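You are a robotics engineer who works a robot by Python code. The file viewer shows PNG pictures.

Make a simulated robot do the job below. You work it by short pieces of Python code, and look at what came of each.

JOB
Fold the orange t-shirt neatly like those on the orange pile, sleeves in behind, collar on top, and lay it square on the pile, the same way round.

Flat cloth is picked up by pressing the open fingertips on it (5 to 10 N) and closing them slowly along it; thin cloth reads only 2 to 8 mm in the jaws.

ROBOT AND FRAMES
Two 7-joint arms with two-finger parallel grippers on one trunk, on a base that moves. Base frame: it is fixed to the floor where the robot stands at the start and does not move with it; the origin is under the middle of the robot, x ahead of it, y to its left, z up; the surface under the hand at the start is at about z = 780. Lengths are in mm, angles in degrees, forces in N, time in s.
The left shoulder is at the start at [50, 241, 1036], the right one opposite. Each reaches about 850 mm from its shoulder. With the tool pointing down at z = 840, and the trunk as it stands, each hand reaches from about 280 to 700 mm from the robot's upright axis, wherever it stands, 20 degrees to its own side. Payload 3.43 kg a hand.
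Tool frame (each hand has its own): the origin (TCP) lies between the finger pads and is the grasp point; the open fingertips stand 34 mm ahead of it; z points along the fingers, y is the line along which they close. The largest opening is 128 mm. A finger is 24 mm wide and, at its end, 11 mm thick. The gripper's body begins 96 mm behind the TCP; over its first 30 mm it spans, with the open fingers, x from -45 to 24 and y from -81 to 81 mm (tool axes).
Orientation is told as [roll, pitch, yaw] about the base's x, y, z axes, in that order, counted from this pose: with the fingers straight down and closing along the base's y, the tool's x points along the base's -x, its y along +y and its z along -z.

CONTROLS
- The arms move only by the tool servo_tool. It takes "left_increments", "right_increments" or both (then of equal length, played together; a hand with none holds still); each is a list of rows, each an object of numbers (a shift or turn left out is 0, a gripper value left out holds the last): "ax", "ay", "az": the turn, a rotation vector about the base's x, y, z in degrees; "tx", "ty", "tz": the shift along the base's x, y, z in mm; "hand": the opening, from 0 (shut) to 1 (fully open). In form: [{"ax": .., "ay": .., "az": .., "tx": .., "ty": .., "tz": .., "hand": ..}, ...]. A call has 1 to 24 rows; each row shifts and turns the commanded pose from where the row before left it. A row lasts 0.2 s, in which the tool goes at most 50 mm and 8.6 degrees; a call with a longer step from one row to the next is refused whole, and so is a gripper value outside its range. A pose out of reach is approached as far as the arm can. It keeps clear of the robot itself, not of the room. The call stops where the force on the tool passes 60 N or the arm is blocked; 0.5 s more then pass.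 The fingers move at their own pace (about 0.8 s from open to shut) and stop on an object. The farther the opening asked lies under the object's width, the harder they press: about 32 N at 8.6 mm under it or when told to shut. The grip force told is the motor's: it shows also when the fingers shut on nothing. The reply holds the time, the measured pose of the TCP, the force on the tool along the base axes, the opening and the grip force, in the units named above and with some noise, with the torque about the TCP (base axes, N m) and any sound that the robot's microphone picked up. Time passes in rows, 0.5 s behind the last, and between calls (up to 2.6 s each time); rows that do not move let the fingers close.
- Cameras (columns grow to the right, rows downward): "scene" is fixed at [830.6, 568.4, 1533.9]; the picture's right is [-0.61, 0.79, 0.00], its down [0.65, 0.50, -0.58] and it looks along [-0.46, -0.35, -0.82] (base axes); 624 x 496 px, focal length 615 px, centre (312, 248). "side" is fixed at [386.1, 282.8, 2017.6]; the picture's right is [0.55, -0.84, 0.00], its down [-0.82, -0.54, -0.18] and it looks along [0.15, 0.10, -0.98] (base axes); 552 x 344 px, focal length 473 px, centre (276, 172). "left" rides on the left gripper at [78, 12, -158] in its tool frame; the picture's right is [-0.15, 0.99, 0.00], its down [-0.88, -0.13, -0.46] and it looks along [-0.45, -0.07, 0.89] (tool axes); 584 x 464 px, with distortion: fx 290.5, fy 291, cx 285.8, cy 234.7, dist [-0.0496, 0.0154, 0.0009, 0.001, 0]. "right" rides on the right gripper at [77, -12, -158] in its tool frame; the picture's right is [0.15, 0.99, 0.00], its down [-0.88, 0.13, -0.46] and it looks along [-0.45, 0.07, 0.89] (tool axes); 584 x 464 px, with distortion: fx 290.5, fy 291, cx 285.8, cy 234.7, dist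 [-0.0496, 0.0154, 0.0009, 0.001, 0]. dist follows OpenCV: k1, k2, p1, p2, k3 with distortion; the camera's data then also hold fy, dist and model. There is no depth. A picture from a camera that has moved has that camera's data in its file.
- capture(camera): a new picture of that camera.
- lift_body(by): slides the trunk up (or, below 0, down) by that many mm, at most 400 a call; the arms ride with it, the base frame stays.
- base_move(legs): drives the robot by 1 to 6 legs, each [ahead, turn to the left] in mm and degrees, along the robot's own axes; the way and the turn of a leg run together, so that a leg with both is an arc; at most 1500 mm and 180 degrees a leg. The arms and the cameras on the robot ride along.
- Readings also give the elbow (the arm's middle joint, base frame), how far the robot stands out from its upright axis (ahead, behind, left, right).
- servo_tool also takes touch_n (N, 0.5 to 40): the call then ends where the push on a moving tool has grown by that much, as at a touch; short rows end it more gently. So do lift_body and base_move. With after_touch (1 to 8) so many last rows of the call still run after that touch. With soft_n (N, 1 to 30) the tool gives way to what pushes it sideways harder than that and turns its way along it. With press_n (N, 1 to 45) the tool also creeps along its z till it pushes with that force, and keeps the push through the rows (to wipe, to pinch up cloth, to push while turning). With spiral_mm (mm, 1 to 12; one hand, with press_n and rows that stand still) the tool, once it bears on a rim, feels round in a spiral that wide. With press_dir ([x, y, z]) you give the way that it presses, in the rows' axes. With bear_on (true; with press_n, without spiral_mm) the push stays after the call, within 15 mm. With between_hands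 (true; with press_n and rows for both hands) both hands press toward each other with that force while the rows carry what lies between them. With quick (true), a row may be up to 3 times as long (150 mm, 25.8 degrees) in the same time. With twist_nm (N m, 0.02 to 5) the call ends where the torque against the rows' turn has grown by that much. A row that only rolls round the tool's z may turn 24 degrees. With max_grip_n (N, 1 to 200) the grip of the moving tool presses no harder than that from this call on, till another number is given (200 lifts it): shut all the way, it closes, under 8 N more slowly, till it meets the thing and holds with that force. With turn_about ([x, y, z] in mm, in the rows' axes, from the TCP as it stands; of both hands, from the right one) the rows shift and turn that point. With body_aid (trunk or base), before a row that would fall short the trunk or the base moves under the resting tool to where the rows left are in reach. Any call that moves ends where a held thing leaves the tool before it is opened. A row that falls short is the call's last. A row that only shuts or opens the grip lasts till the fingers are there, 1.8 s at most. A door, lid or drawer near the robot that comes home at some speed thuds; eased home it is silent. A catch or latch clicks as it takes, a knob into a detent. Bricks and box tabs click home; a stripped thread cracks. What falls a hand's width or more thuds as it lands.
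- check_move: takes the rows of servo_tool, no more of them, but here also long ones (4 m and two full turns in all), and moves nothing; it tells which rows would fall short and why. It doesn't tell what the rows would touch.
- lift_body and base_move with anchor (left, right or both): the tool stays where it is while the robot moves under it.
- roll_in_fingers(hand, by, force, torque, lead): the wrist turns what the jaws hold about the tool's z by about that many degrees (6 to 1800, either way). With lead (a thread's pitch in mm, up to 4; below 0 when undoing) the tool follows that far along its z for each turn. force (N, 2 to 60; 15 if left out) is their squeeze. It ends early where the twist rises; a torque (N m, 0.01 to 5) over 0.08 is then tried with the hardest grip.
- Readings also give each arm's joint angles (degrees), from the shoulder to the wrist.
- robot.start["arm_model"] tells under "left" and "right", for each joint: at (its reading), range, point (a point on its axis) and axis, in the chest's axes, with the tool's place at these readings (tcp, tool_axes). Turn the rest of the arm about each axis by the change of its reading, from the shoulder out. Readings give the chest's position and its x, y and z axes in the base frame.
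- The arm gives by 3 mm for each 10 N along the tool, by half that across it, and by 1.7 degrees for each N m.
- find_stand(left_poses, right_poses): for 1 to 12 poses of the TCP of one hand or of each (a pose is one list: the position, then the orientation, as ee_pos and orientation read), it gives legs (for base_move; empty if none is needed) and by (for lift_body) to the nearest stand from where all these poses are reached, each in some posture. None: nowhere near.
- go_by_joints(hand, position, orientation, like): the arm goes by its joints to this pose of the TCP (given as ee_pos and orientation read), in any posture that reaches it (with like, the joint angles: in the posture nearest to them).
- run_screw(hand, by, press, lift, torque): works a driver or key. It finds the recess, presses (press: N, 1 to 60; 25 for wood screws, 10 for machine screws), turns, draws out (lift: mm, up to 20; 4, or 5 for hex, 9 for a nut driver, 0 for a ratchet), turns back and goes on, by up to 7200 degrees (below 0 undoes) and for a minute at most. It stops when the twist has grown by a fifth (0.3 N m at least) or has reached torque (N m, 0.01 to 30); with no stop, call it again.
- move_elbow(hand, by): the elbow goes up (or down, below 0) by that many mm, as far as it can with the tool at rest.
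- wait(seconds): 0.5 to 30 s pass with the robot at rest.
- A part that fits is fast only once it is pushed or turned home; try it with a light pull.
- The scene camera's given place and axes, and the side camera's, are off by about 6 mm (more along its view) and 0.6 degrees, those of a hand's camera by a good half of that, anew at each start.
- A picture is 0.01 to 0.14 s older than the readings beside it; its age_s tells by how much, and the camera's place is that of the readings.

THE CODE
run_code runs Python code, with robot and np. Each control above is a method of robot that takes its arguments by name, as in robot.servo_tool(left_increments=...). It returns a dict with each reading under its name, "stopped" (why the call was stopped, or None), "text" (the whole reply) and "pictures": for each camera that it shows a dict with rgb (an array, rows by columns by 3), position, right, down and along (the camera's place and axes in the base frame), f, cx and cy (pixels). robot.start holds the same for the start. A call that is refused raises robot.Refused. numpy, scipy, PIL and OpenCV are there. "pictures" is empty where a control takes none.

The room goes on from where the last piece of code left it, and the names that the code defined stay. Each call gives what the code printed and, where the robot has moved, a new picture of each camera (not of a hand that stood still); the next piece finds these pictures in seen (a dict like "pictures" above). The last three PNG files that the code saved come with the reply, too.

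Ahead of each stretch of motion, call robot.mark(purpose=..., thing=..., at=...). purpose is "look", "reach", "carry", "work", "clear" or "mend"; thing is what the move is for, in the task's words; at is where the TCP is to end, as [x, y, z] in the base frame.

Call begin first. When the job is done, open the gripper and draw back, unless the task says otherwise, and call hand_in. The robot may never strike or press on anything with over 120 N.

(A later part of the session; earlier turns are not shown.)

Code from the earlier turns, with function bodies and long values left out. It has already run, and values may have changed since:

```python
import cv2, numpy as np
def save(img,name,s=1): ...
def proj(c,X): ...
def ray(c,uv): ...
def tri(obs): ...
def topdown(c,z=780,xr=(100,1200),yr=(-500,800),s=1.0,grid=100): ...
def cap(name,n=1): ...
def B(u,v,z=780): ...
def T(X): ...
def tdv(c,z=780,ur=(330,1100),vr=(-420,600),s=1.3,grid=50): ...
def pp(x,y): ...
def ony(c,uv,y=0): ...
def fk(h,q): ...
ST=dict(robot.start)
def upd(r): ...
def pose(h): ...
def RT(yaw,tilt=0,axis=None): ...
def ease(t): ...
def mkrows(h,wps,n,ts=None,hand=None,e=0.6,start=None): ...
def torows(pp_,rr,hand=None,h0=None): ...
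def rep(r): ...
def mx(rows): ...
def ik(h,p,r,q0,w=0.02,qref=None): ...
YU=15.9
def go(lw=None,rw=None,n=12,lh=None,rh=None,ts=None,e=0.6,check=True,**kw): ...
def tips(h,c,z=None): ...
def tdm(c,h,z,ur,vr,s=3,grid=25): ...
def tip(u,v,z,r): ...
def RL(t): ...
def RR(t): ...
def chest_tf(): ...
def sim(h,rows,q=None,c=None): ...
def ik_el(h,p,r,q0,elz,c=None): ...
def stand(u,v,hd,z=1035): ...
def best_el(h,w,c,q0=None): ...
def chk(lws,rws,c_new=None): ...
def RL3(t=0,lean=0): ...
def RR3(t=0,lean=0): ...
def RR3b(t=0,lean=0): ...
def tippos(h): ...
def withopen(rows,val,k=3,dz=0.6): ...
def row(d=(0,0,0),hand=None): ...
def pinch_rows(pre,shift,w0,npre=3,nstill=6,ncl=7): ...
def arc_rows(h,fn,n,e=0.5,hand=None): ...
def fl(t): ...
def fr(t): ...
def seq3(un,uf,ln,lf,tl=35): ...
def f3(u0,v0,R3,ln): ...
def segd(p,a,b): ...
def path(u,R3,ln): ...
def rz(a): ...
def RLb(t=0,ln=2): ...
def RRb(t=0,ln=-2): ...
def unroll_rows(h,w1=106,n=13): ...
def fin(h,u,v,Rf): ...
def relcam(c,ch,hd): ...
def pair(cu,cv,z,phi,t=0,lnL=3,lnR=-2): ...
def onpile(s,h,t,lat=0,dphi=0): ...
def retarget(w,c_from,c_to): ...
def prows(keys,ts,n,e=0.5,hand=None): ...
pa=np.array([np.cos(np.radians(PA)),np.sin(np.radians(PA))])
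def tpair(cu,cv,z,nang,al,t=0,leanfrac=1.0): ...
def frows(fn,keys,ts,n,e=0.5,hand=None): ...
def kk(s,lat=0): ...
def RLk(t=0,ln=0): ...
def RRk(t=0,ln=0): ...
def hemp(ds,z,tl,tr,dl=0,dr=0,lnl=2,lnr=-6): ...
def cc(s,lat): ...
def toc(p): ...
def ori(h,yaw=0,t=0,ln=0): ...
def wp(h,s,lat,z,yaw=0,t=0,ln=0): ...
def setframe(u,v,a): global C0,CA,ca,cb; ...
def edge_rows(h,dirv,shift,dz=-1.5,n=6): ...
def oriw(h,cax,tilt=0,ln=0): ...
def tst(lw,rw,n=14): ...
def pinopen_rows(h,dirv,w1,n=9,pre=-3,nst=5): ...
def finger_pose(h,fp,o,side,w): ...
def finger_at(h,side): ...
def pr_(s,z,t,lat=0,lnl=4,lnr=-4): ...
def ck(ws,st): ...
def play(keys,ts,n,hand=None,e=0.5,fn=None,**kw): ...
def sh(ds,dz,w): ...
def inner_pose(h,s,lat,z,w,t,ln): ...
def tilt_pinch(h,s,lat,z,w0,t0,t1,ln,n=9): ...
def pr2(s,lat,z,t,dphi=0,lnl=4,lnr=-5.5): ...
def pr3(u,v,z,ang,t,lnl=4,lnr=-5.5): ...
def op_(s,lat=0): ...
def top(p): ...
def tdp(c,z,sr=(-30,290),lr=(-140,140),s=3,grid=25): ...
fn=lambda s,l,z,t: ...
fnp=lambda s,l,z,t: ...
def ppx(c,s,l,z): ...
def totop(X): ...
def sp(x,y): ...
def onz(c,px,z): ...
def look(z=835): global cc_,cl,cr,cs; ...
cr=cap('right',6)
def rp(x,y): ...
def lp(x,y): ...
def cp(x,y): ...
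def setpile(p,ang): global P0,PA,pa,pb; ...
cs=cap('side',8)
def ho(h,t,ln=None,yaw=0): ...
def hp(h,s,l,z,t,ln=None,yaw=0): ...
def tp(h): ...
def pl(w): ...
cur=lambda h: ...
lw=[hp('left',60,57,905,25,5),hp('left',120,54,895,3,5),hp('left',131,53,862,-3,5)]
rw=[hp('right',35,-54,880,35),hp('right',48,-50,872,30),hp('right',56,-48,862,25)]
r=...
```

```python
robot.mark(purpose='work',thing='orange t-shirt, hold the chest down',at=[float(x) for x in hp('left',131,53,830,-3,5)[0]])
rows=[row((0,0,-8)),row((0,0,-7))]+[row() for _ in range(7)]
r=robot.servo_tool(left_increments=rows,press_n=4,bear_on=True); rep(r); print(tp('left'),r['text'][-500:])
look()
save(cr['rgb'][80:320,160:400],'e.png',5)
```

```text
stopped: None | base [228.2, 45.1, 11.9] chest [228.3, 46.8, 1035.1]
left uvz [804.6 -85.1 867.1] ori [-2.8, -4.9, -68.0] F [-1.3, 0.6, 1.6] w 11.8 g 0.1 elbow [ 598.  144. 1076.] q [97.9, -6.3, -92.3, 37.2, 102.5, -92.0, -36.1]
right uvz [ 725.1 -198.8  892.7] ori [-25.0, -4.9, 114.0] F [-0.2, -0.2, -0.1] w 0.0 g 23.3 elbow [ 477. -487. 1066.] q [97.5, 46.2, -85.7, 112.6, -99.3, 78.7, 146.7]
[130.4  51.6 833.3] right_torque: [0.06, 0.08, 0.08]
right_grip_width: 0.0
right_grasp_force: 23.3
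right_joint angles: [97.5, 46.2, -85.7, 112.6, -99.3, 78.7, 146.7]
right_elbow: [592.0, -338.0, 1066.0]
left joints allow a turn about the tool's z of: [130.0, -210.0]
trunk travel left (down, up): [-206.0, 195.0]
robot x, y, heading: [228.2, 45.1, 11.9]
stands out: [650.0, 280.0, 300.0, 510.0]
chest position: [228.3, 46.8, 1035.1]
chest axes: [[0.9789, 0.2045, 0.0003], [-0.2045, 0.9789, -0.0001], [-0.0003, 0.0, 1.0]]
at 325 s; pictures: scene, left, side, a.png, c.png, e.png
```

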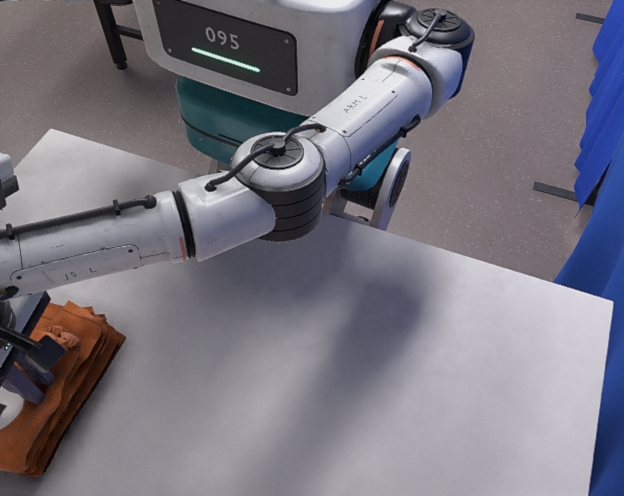

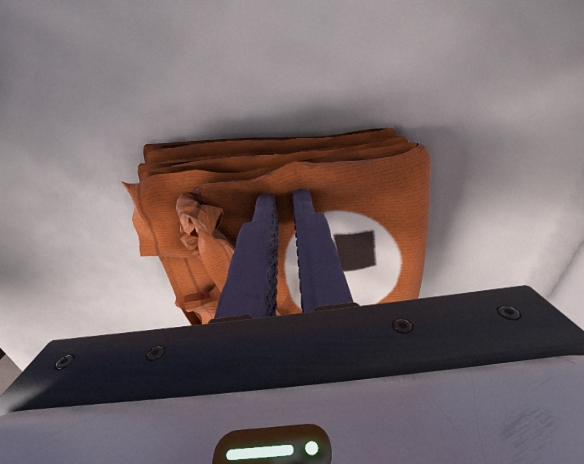

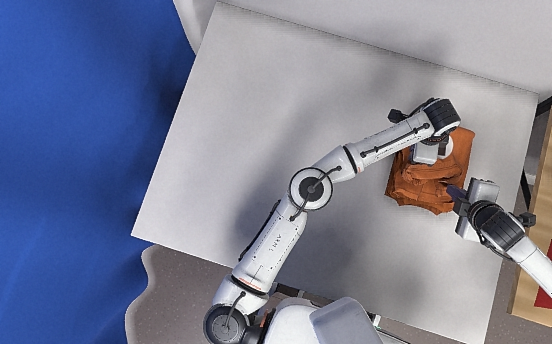

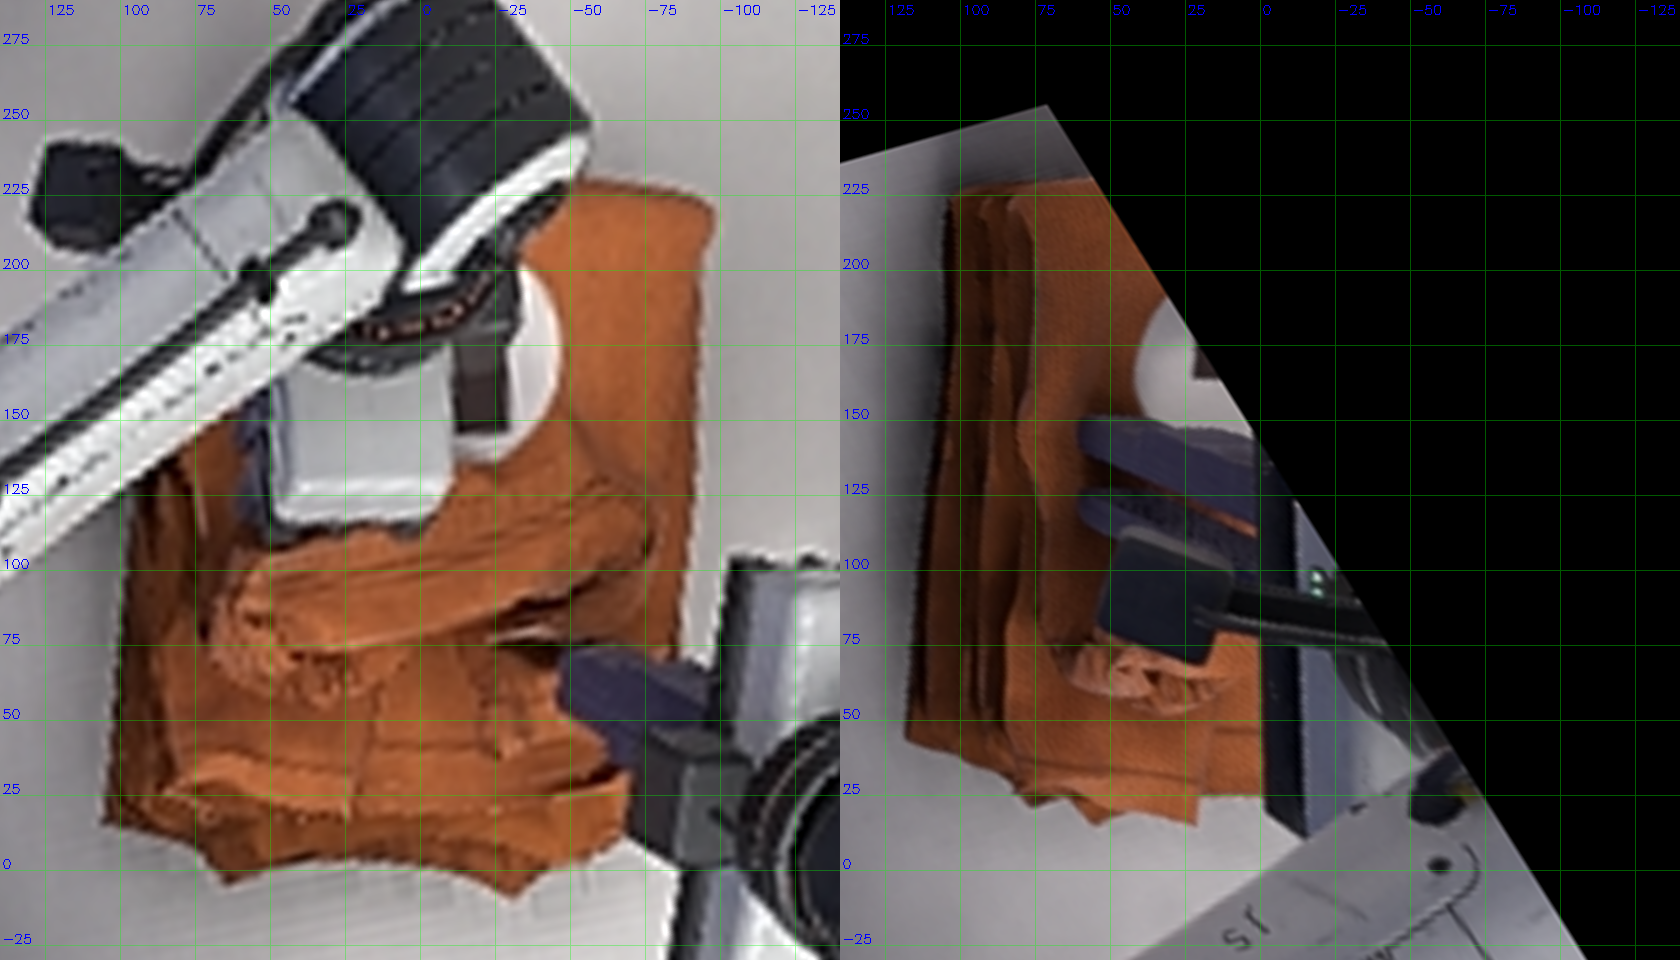

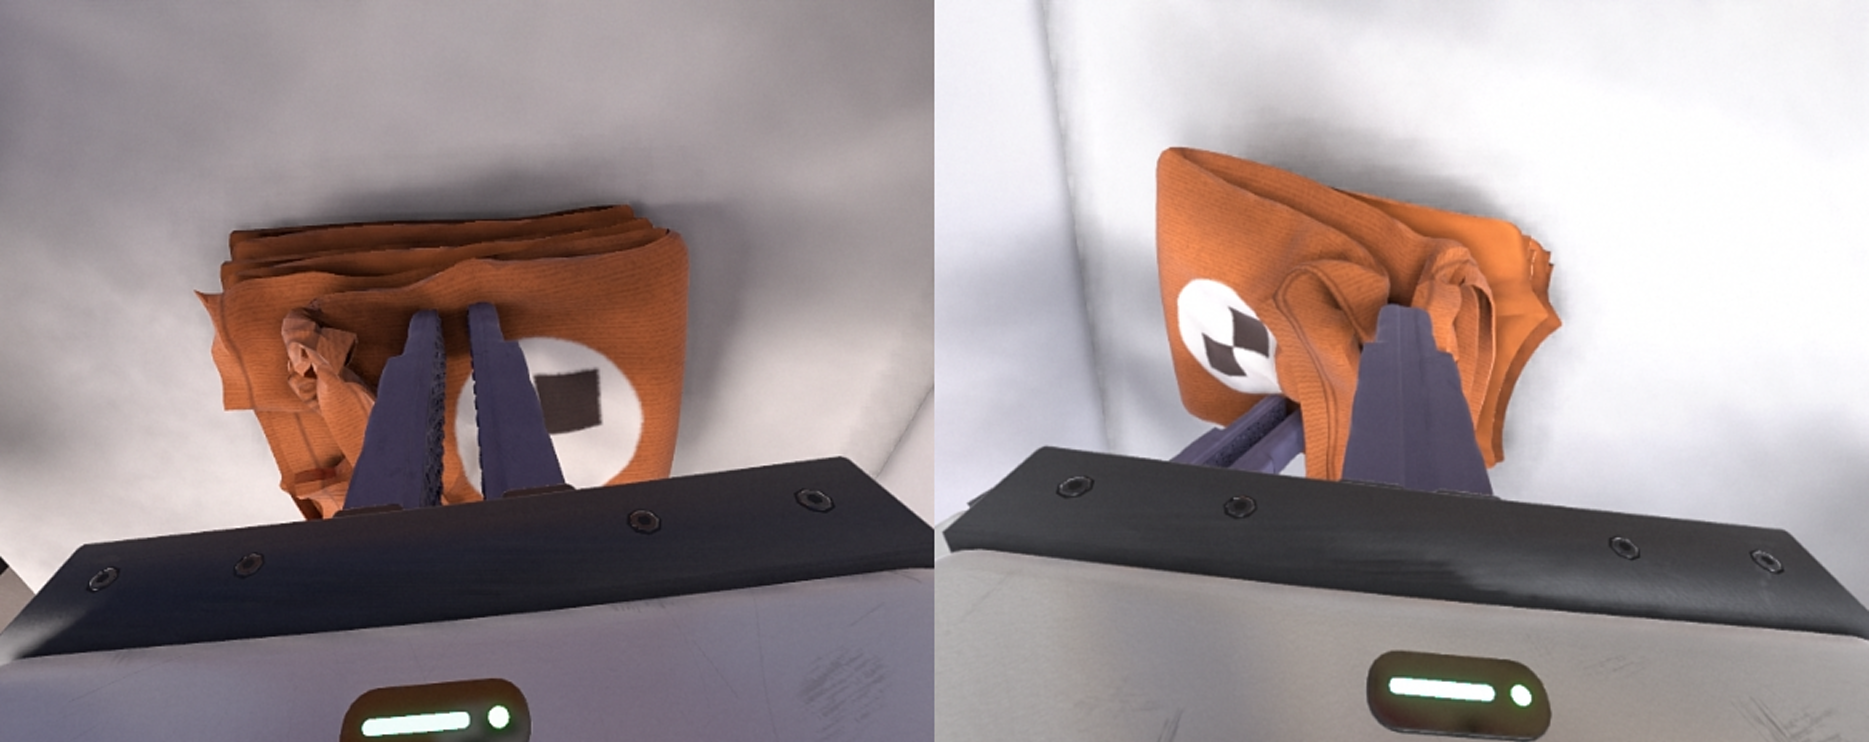

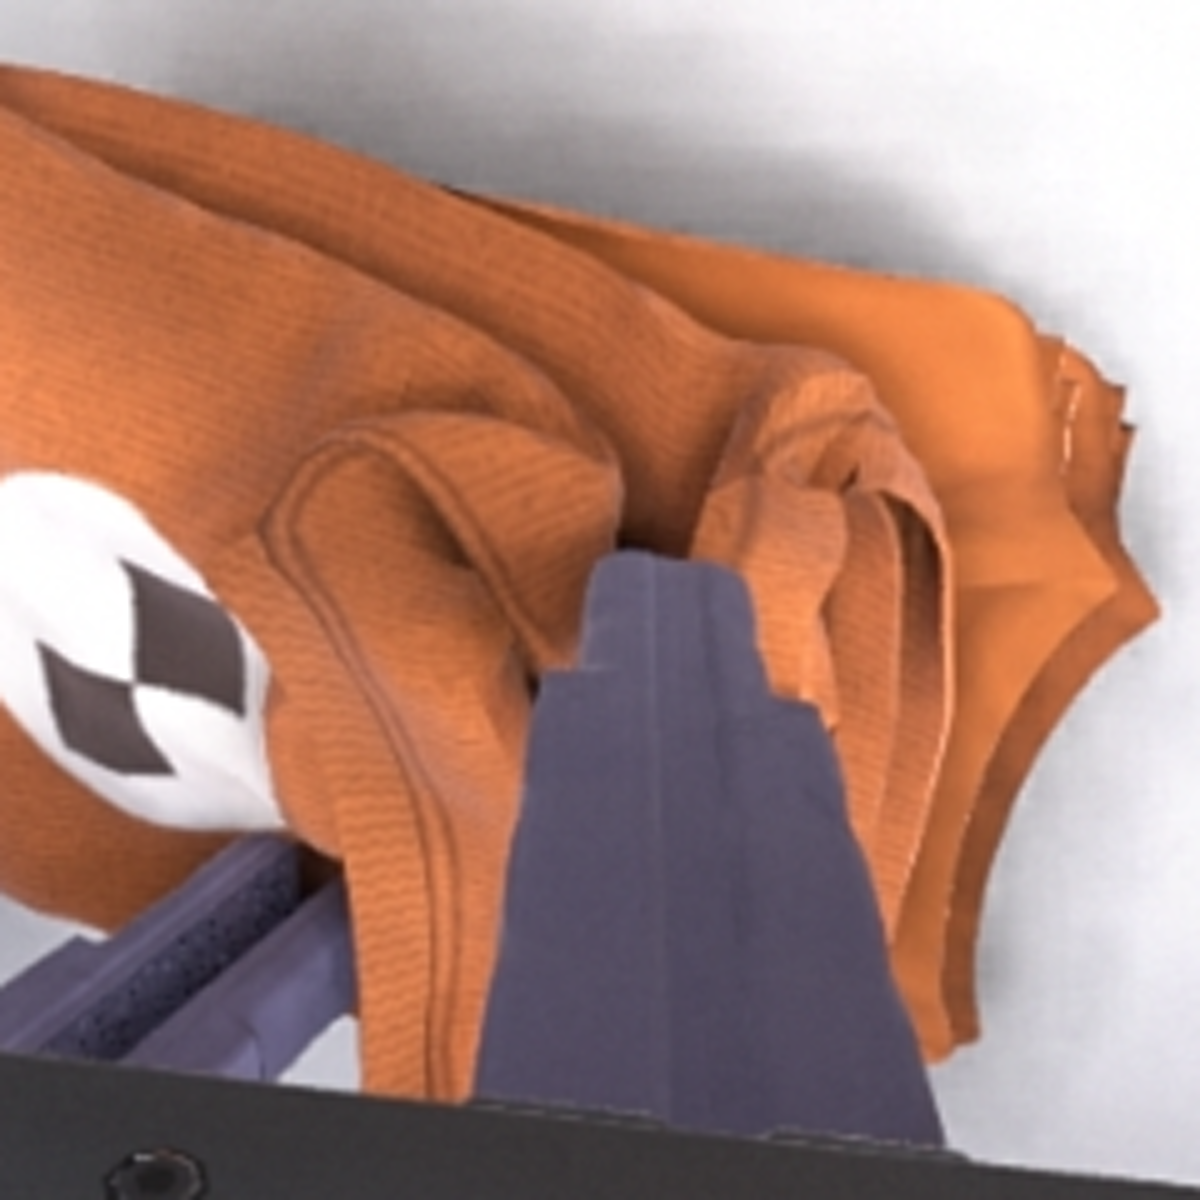

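```python
rw=[hp('right',61,-50,845,25),hp('right',58,-50,832,25),hp('right',40,-55,829.5,25),hp('right',20,-60,828.5,25),hp('right',16,-60,840,25),hp('right',30,-58,872,22)]
robot.mark(purpose='work',thing='orange t-shirt, smooth the hem corner',at=[float(x) for x in rw[3][0]])
r=go(None,rw,n=16,ts=[0.12,0.26,0.5,0.74,0.85,1],e=0.2); print(tp('left'),tp('right'))
look()
save(cr['rgb'][80:320,160:400],'e.png',5)
```

```text
[array([16.2,  1.1])]
stopped: None | base [228.2, 45.1, 11.9] chest [228.2, 46.8, 1035.0]
left uvz [804.6 -84.6 866.4] ori [-2.7, -5.0, -68.0] F [-1.3, -0.2, 3.5] w 11.8 g 0.0 elbow [ 599.  146. 1076.] q [97.9, -6.1, -92.3, 37.6, 102.4, -91.9, -35.9]
right uvz [ 701.9 -212.1  903.3] ori [-22.4, -5.1, 113.7] F [0.2, -0.2, 0.1] w 0.0 g 22.9 elbow [ 463. -498. 1071.] q [99.1, 49.2, -84.4, 115.1, -94.8, 81.8, 146.1]
[130.6  52.1 832.6] [ 30.3 -58.5 872. ]
at 329 s; pictures: scene, right, side, a.png, c.png, e.png
```

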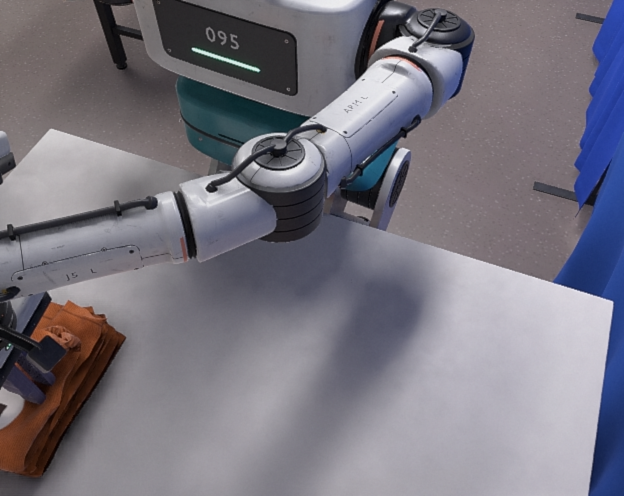

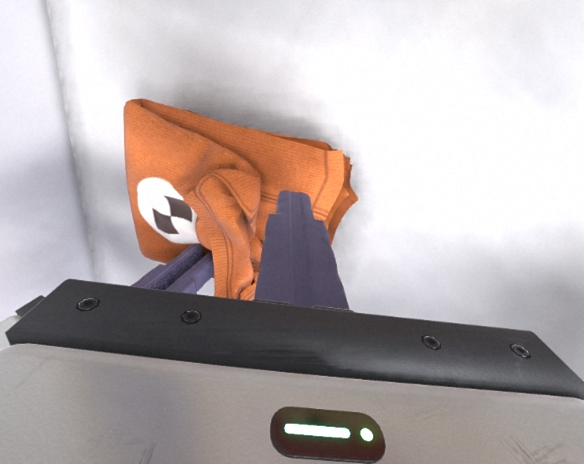

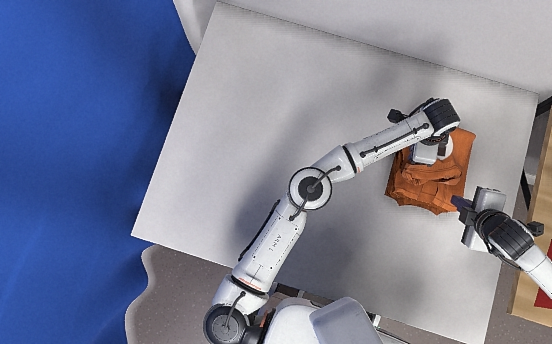

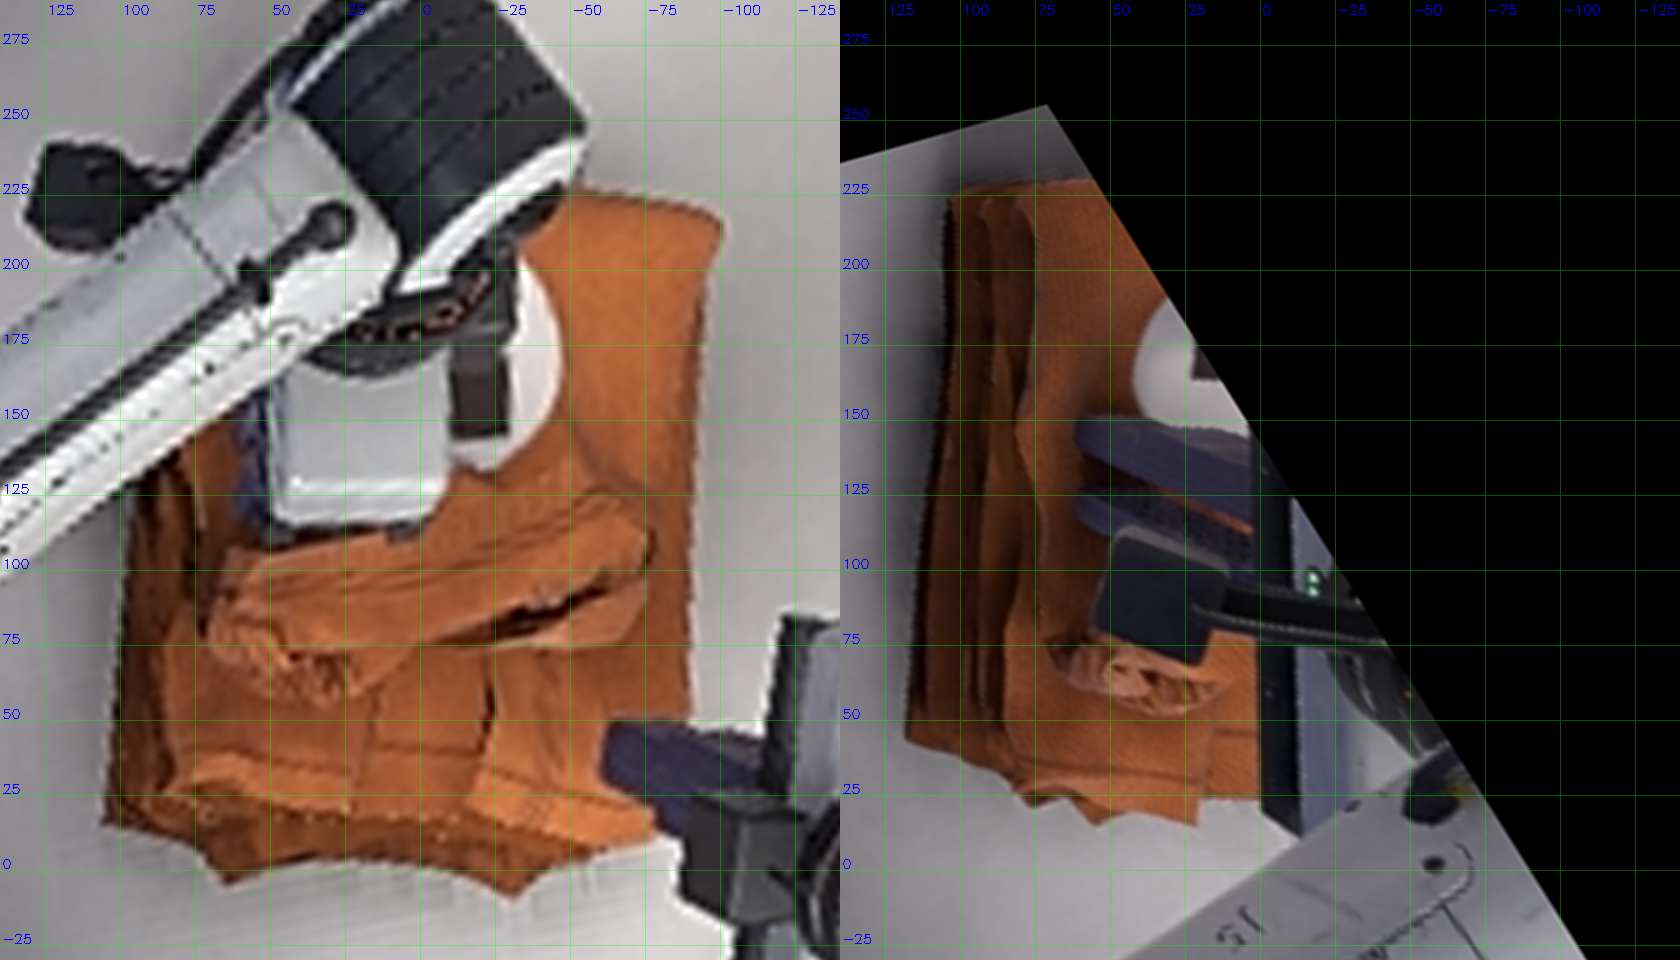

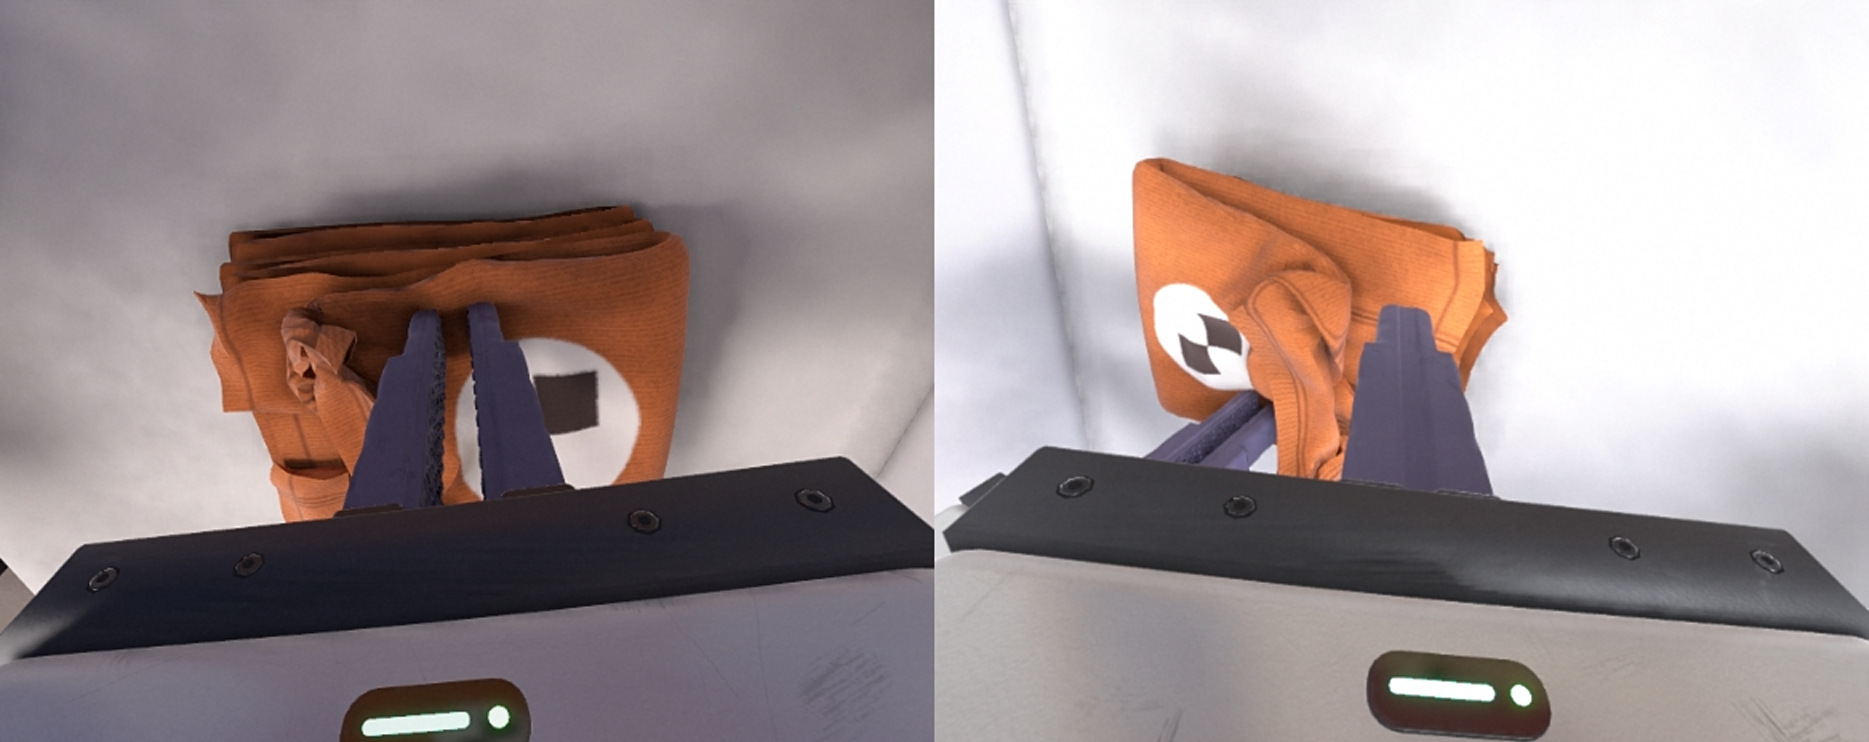

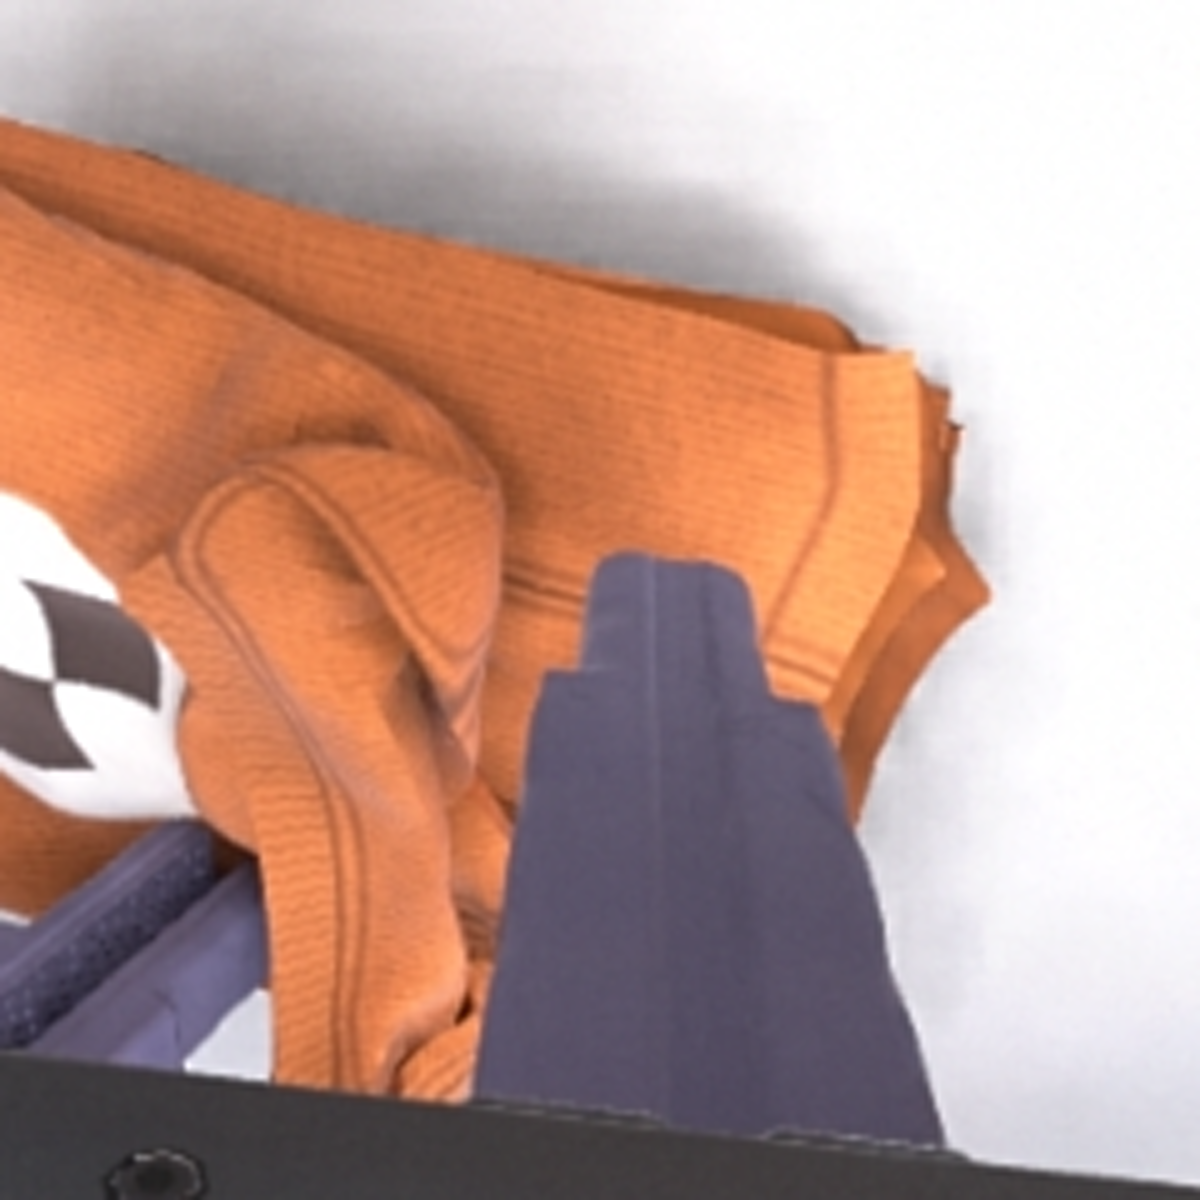

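```python
X,e=tri([(cr,rp(125,585)),(cs,ppx(cs,140,-45,835))]); print(totop(X),e, [onz(cr,rp(125,585),z) for z in (845,850,855)])
rw=[hp('right',70,-56,888,15),hp('right',145,-53,884,0),hp('right',157,-52,862,-3)]
robot.mark(purpose='reach',thing='orange t-shirt, chest behind the collar',at=[float(x) for x in rw[-1][0]])
r=go(None,rw,n=10,rh=12/128); print(tp('left'),tp('right'))
look()
save(cr['rgb'][80:320,160:420],'e.png',5)
```

```text
[130.  -34.7 862.6] [array([-2.4, -1.4]), array([-0.6,  0.7])] [array([142.5, -22.7, 845. ]), array([138.2, -26. , 850. ]), array([133.9, -29.2, 855. ])]
[array([21.1,  3.5])]
stopped: None | base [228.2, 45.1, 11.9] chest [228.2, 46.8, 1035.0]
left uvz [804.6 -84.6 866.4] ori [-2.7, -5.0, -68.1] F [-1.5, -0.5, 3.5] w 11.8 g 0.1 elbow [ 599.  146. 1076.] q [97.9, -6.1, -92.3, 37.6, 102.4, -91.9, -35.9]
right uvz [ 841.8 -192.   895.6] ori [2.9, -5.6, 111.0] F [-0.5, 0.5, 0.1] w 12.2 g 0.1 elbow [ 570. -294. 1082.] q [98.5, 5.7, -87.3, 29.1, -82.7, 100.5, 105.4]
[130.6  52.1 832.6] [156.9 -52.2 861.8]
at 331 s; pictures: scene, right, side, a.png, c.png, e.png
```

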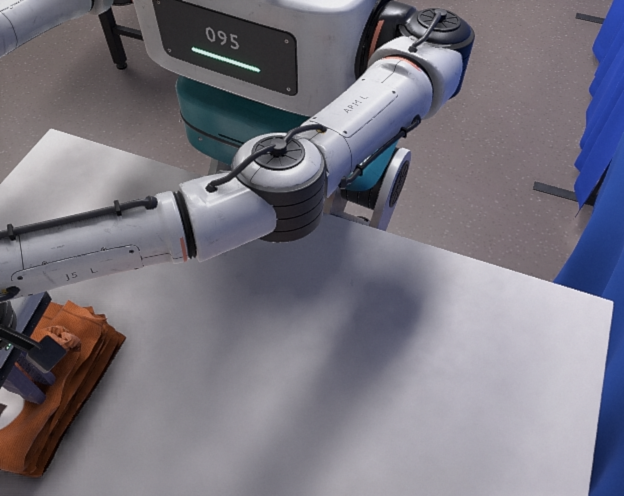

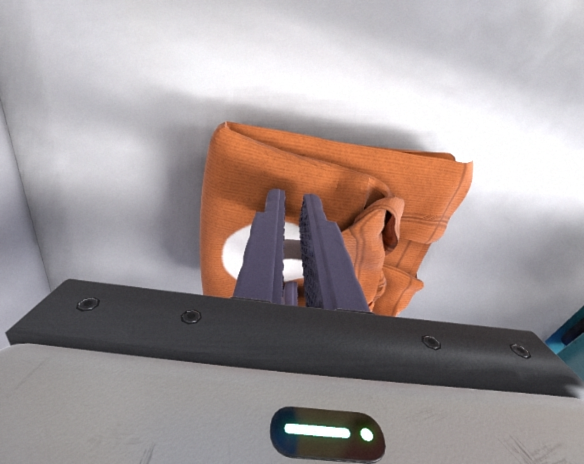

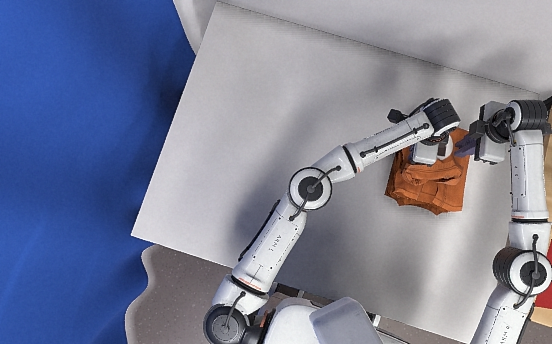

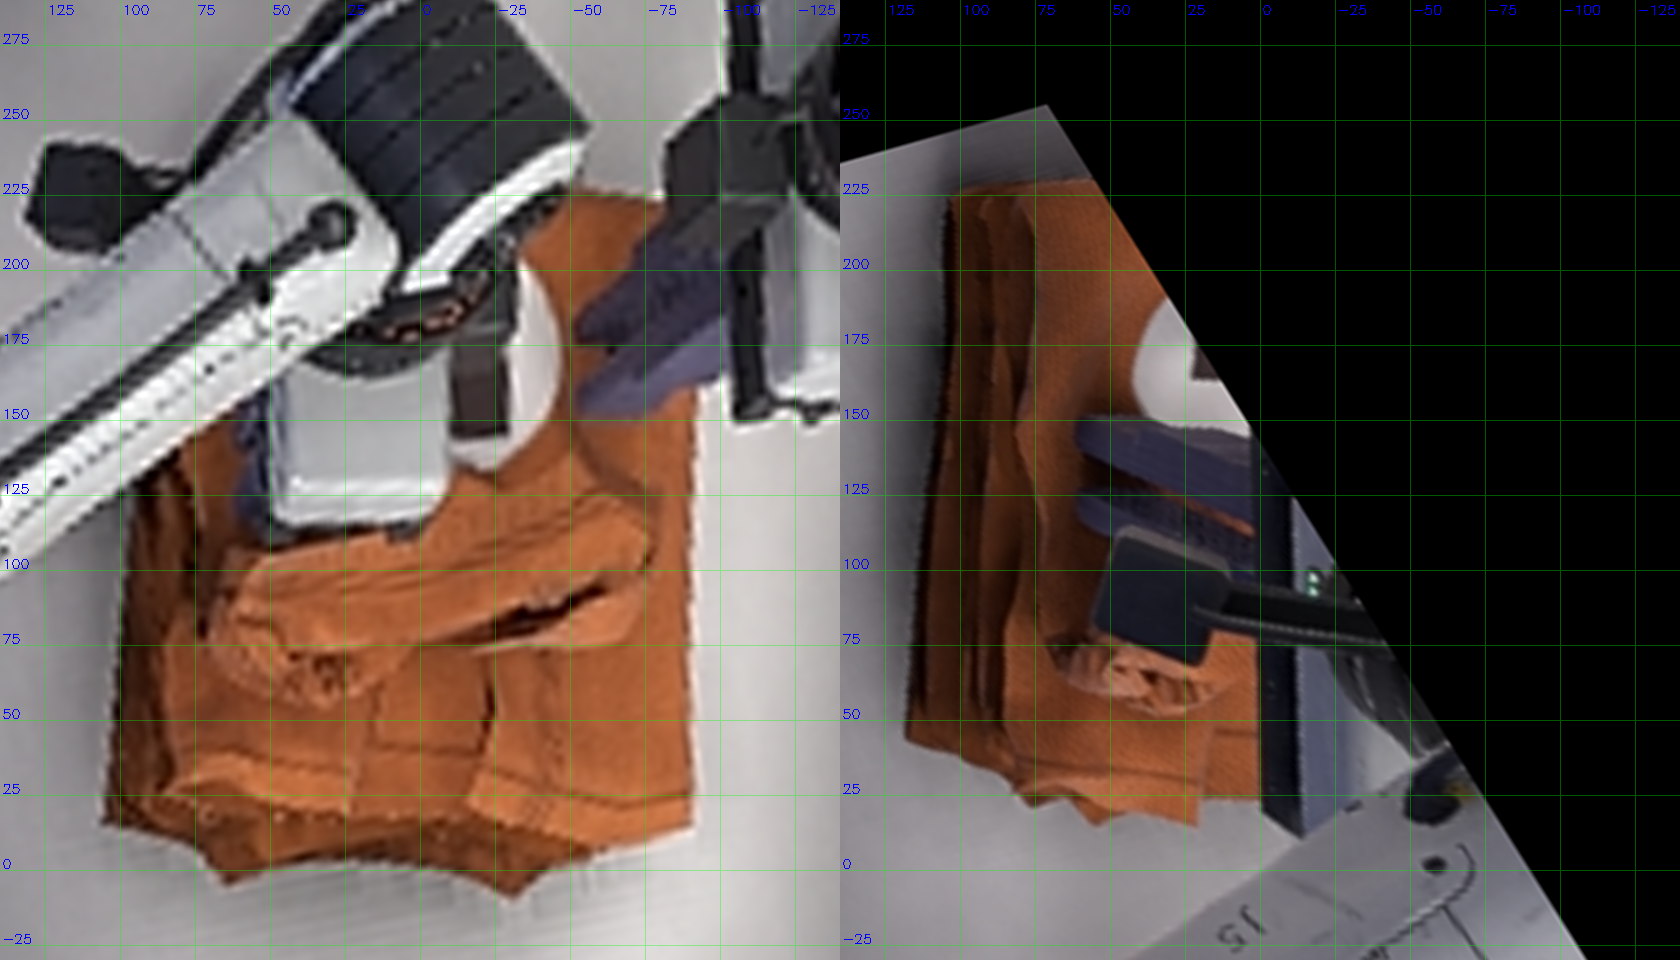

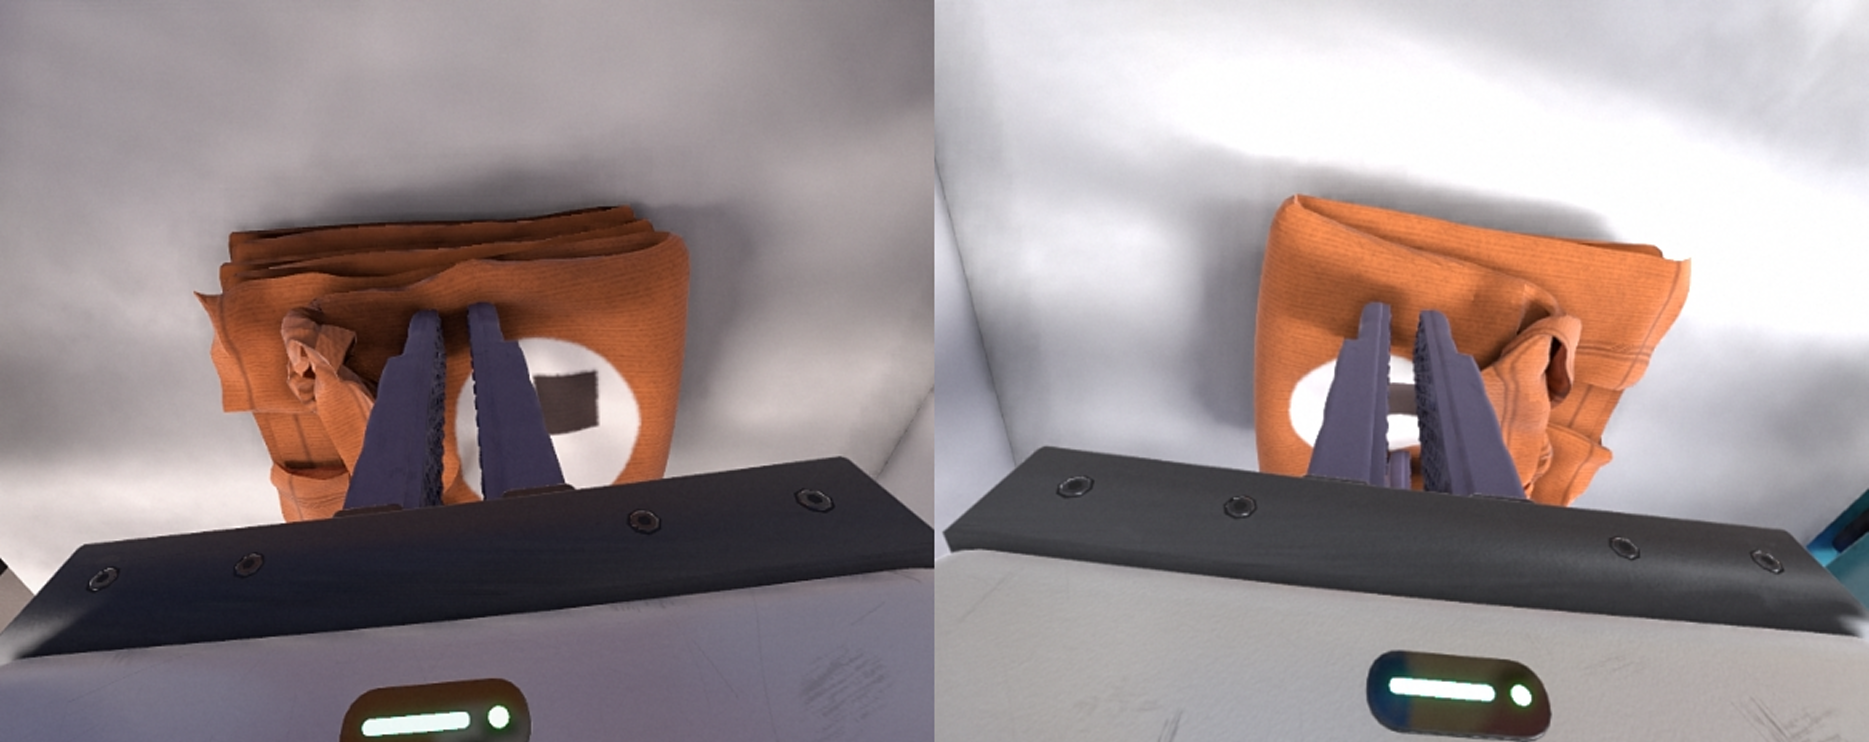

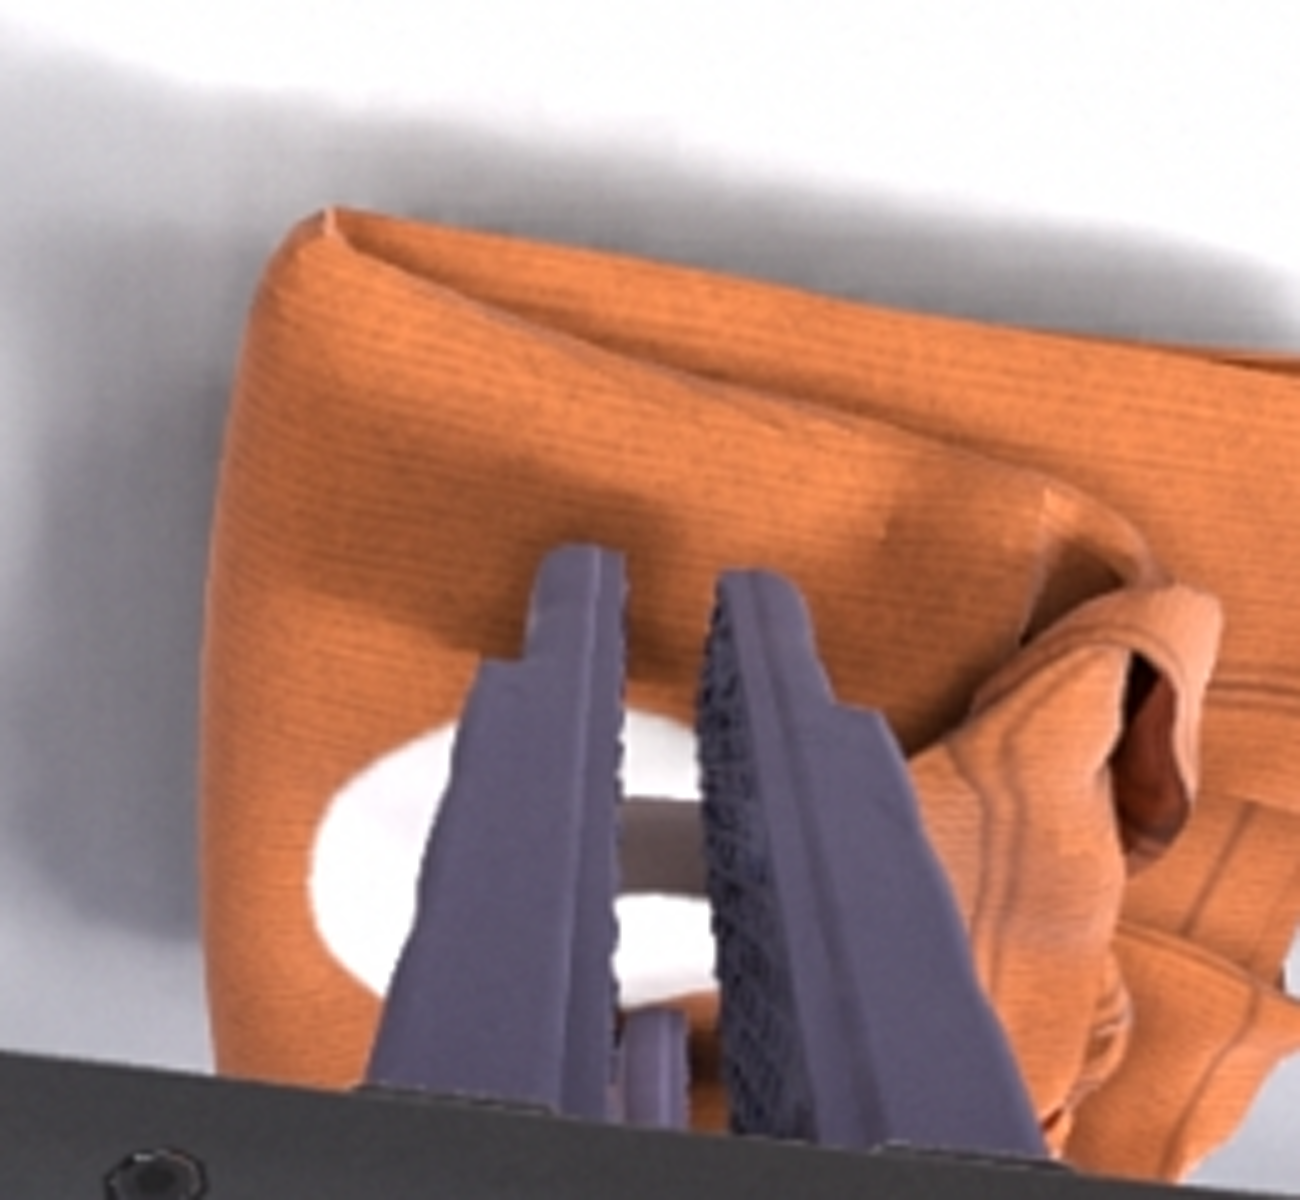

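```python
robot.mark(purpose='work',thing='orange t-shirt, hold the chest down',at=[float(x) for x in hp('right',153,-51,832,-3)[0]])
d=-pa*2
rows=[row((d[0],d[1],-9)),row((d[0],d[1],-8))]+[row() for _ in range(7)]
r=robot.servo_tool(right_increments=rows,press_n=4,bear_on=True); rep(r); print(tp('left'),tp('right'))
cr=cap('right',2); save(cr['rgb'][80:320,160:500],'e.png',3)
```

```text
stopped: None | base [228.2, 45.1, 11.9] chest [228.0, 46.8, 1035.0]
left uvz [804.5 -84.5 866.5] ori [-2.7, -5.0, -68.0] F [-1.4, -0.6, 3.1] w 11.8 g 0.0 elbow [ 599.  146. 1076.] q [97.8, -6.1, -92.3, 37.6, 102.4, -91.9, -35.9]
right uvz [ 837.2 -190.9  867.5] ori [3.2, -5.4, 111.0] F [1.0, 0.0, 2.5] w 12.2 g 0.1 elbow [ 570. -309. 1067.] q [95.8, 8.4, -87.7, 35.2, -83.1, 98.0, 108.4]
[130.5  52.1 832.7] [152.3 -50.8 833.7]
at 333 s; pictures: scene, right, side, e.png
```

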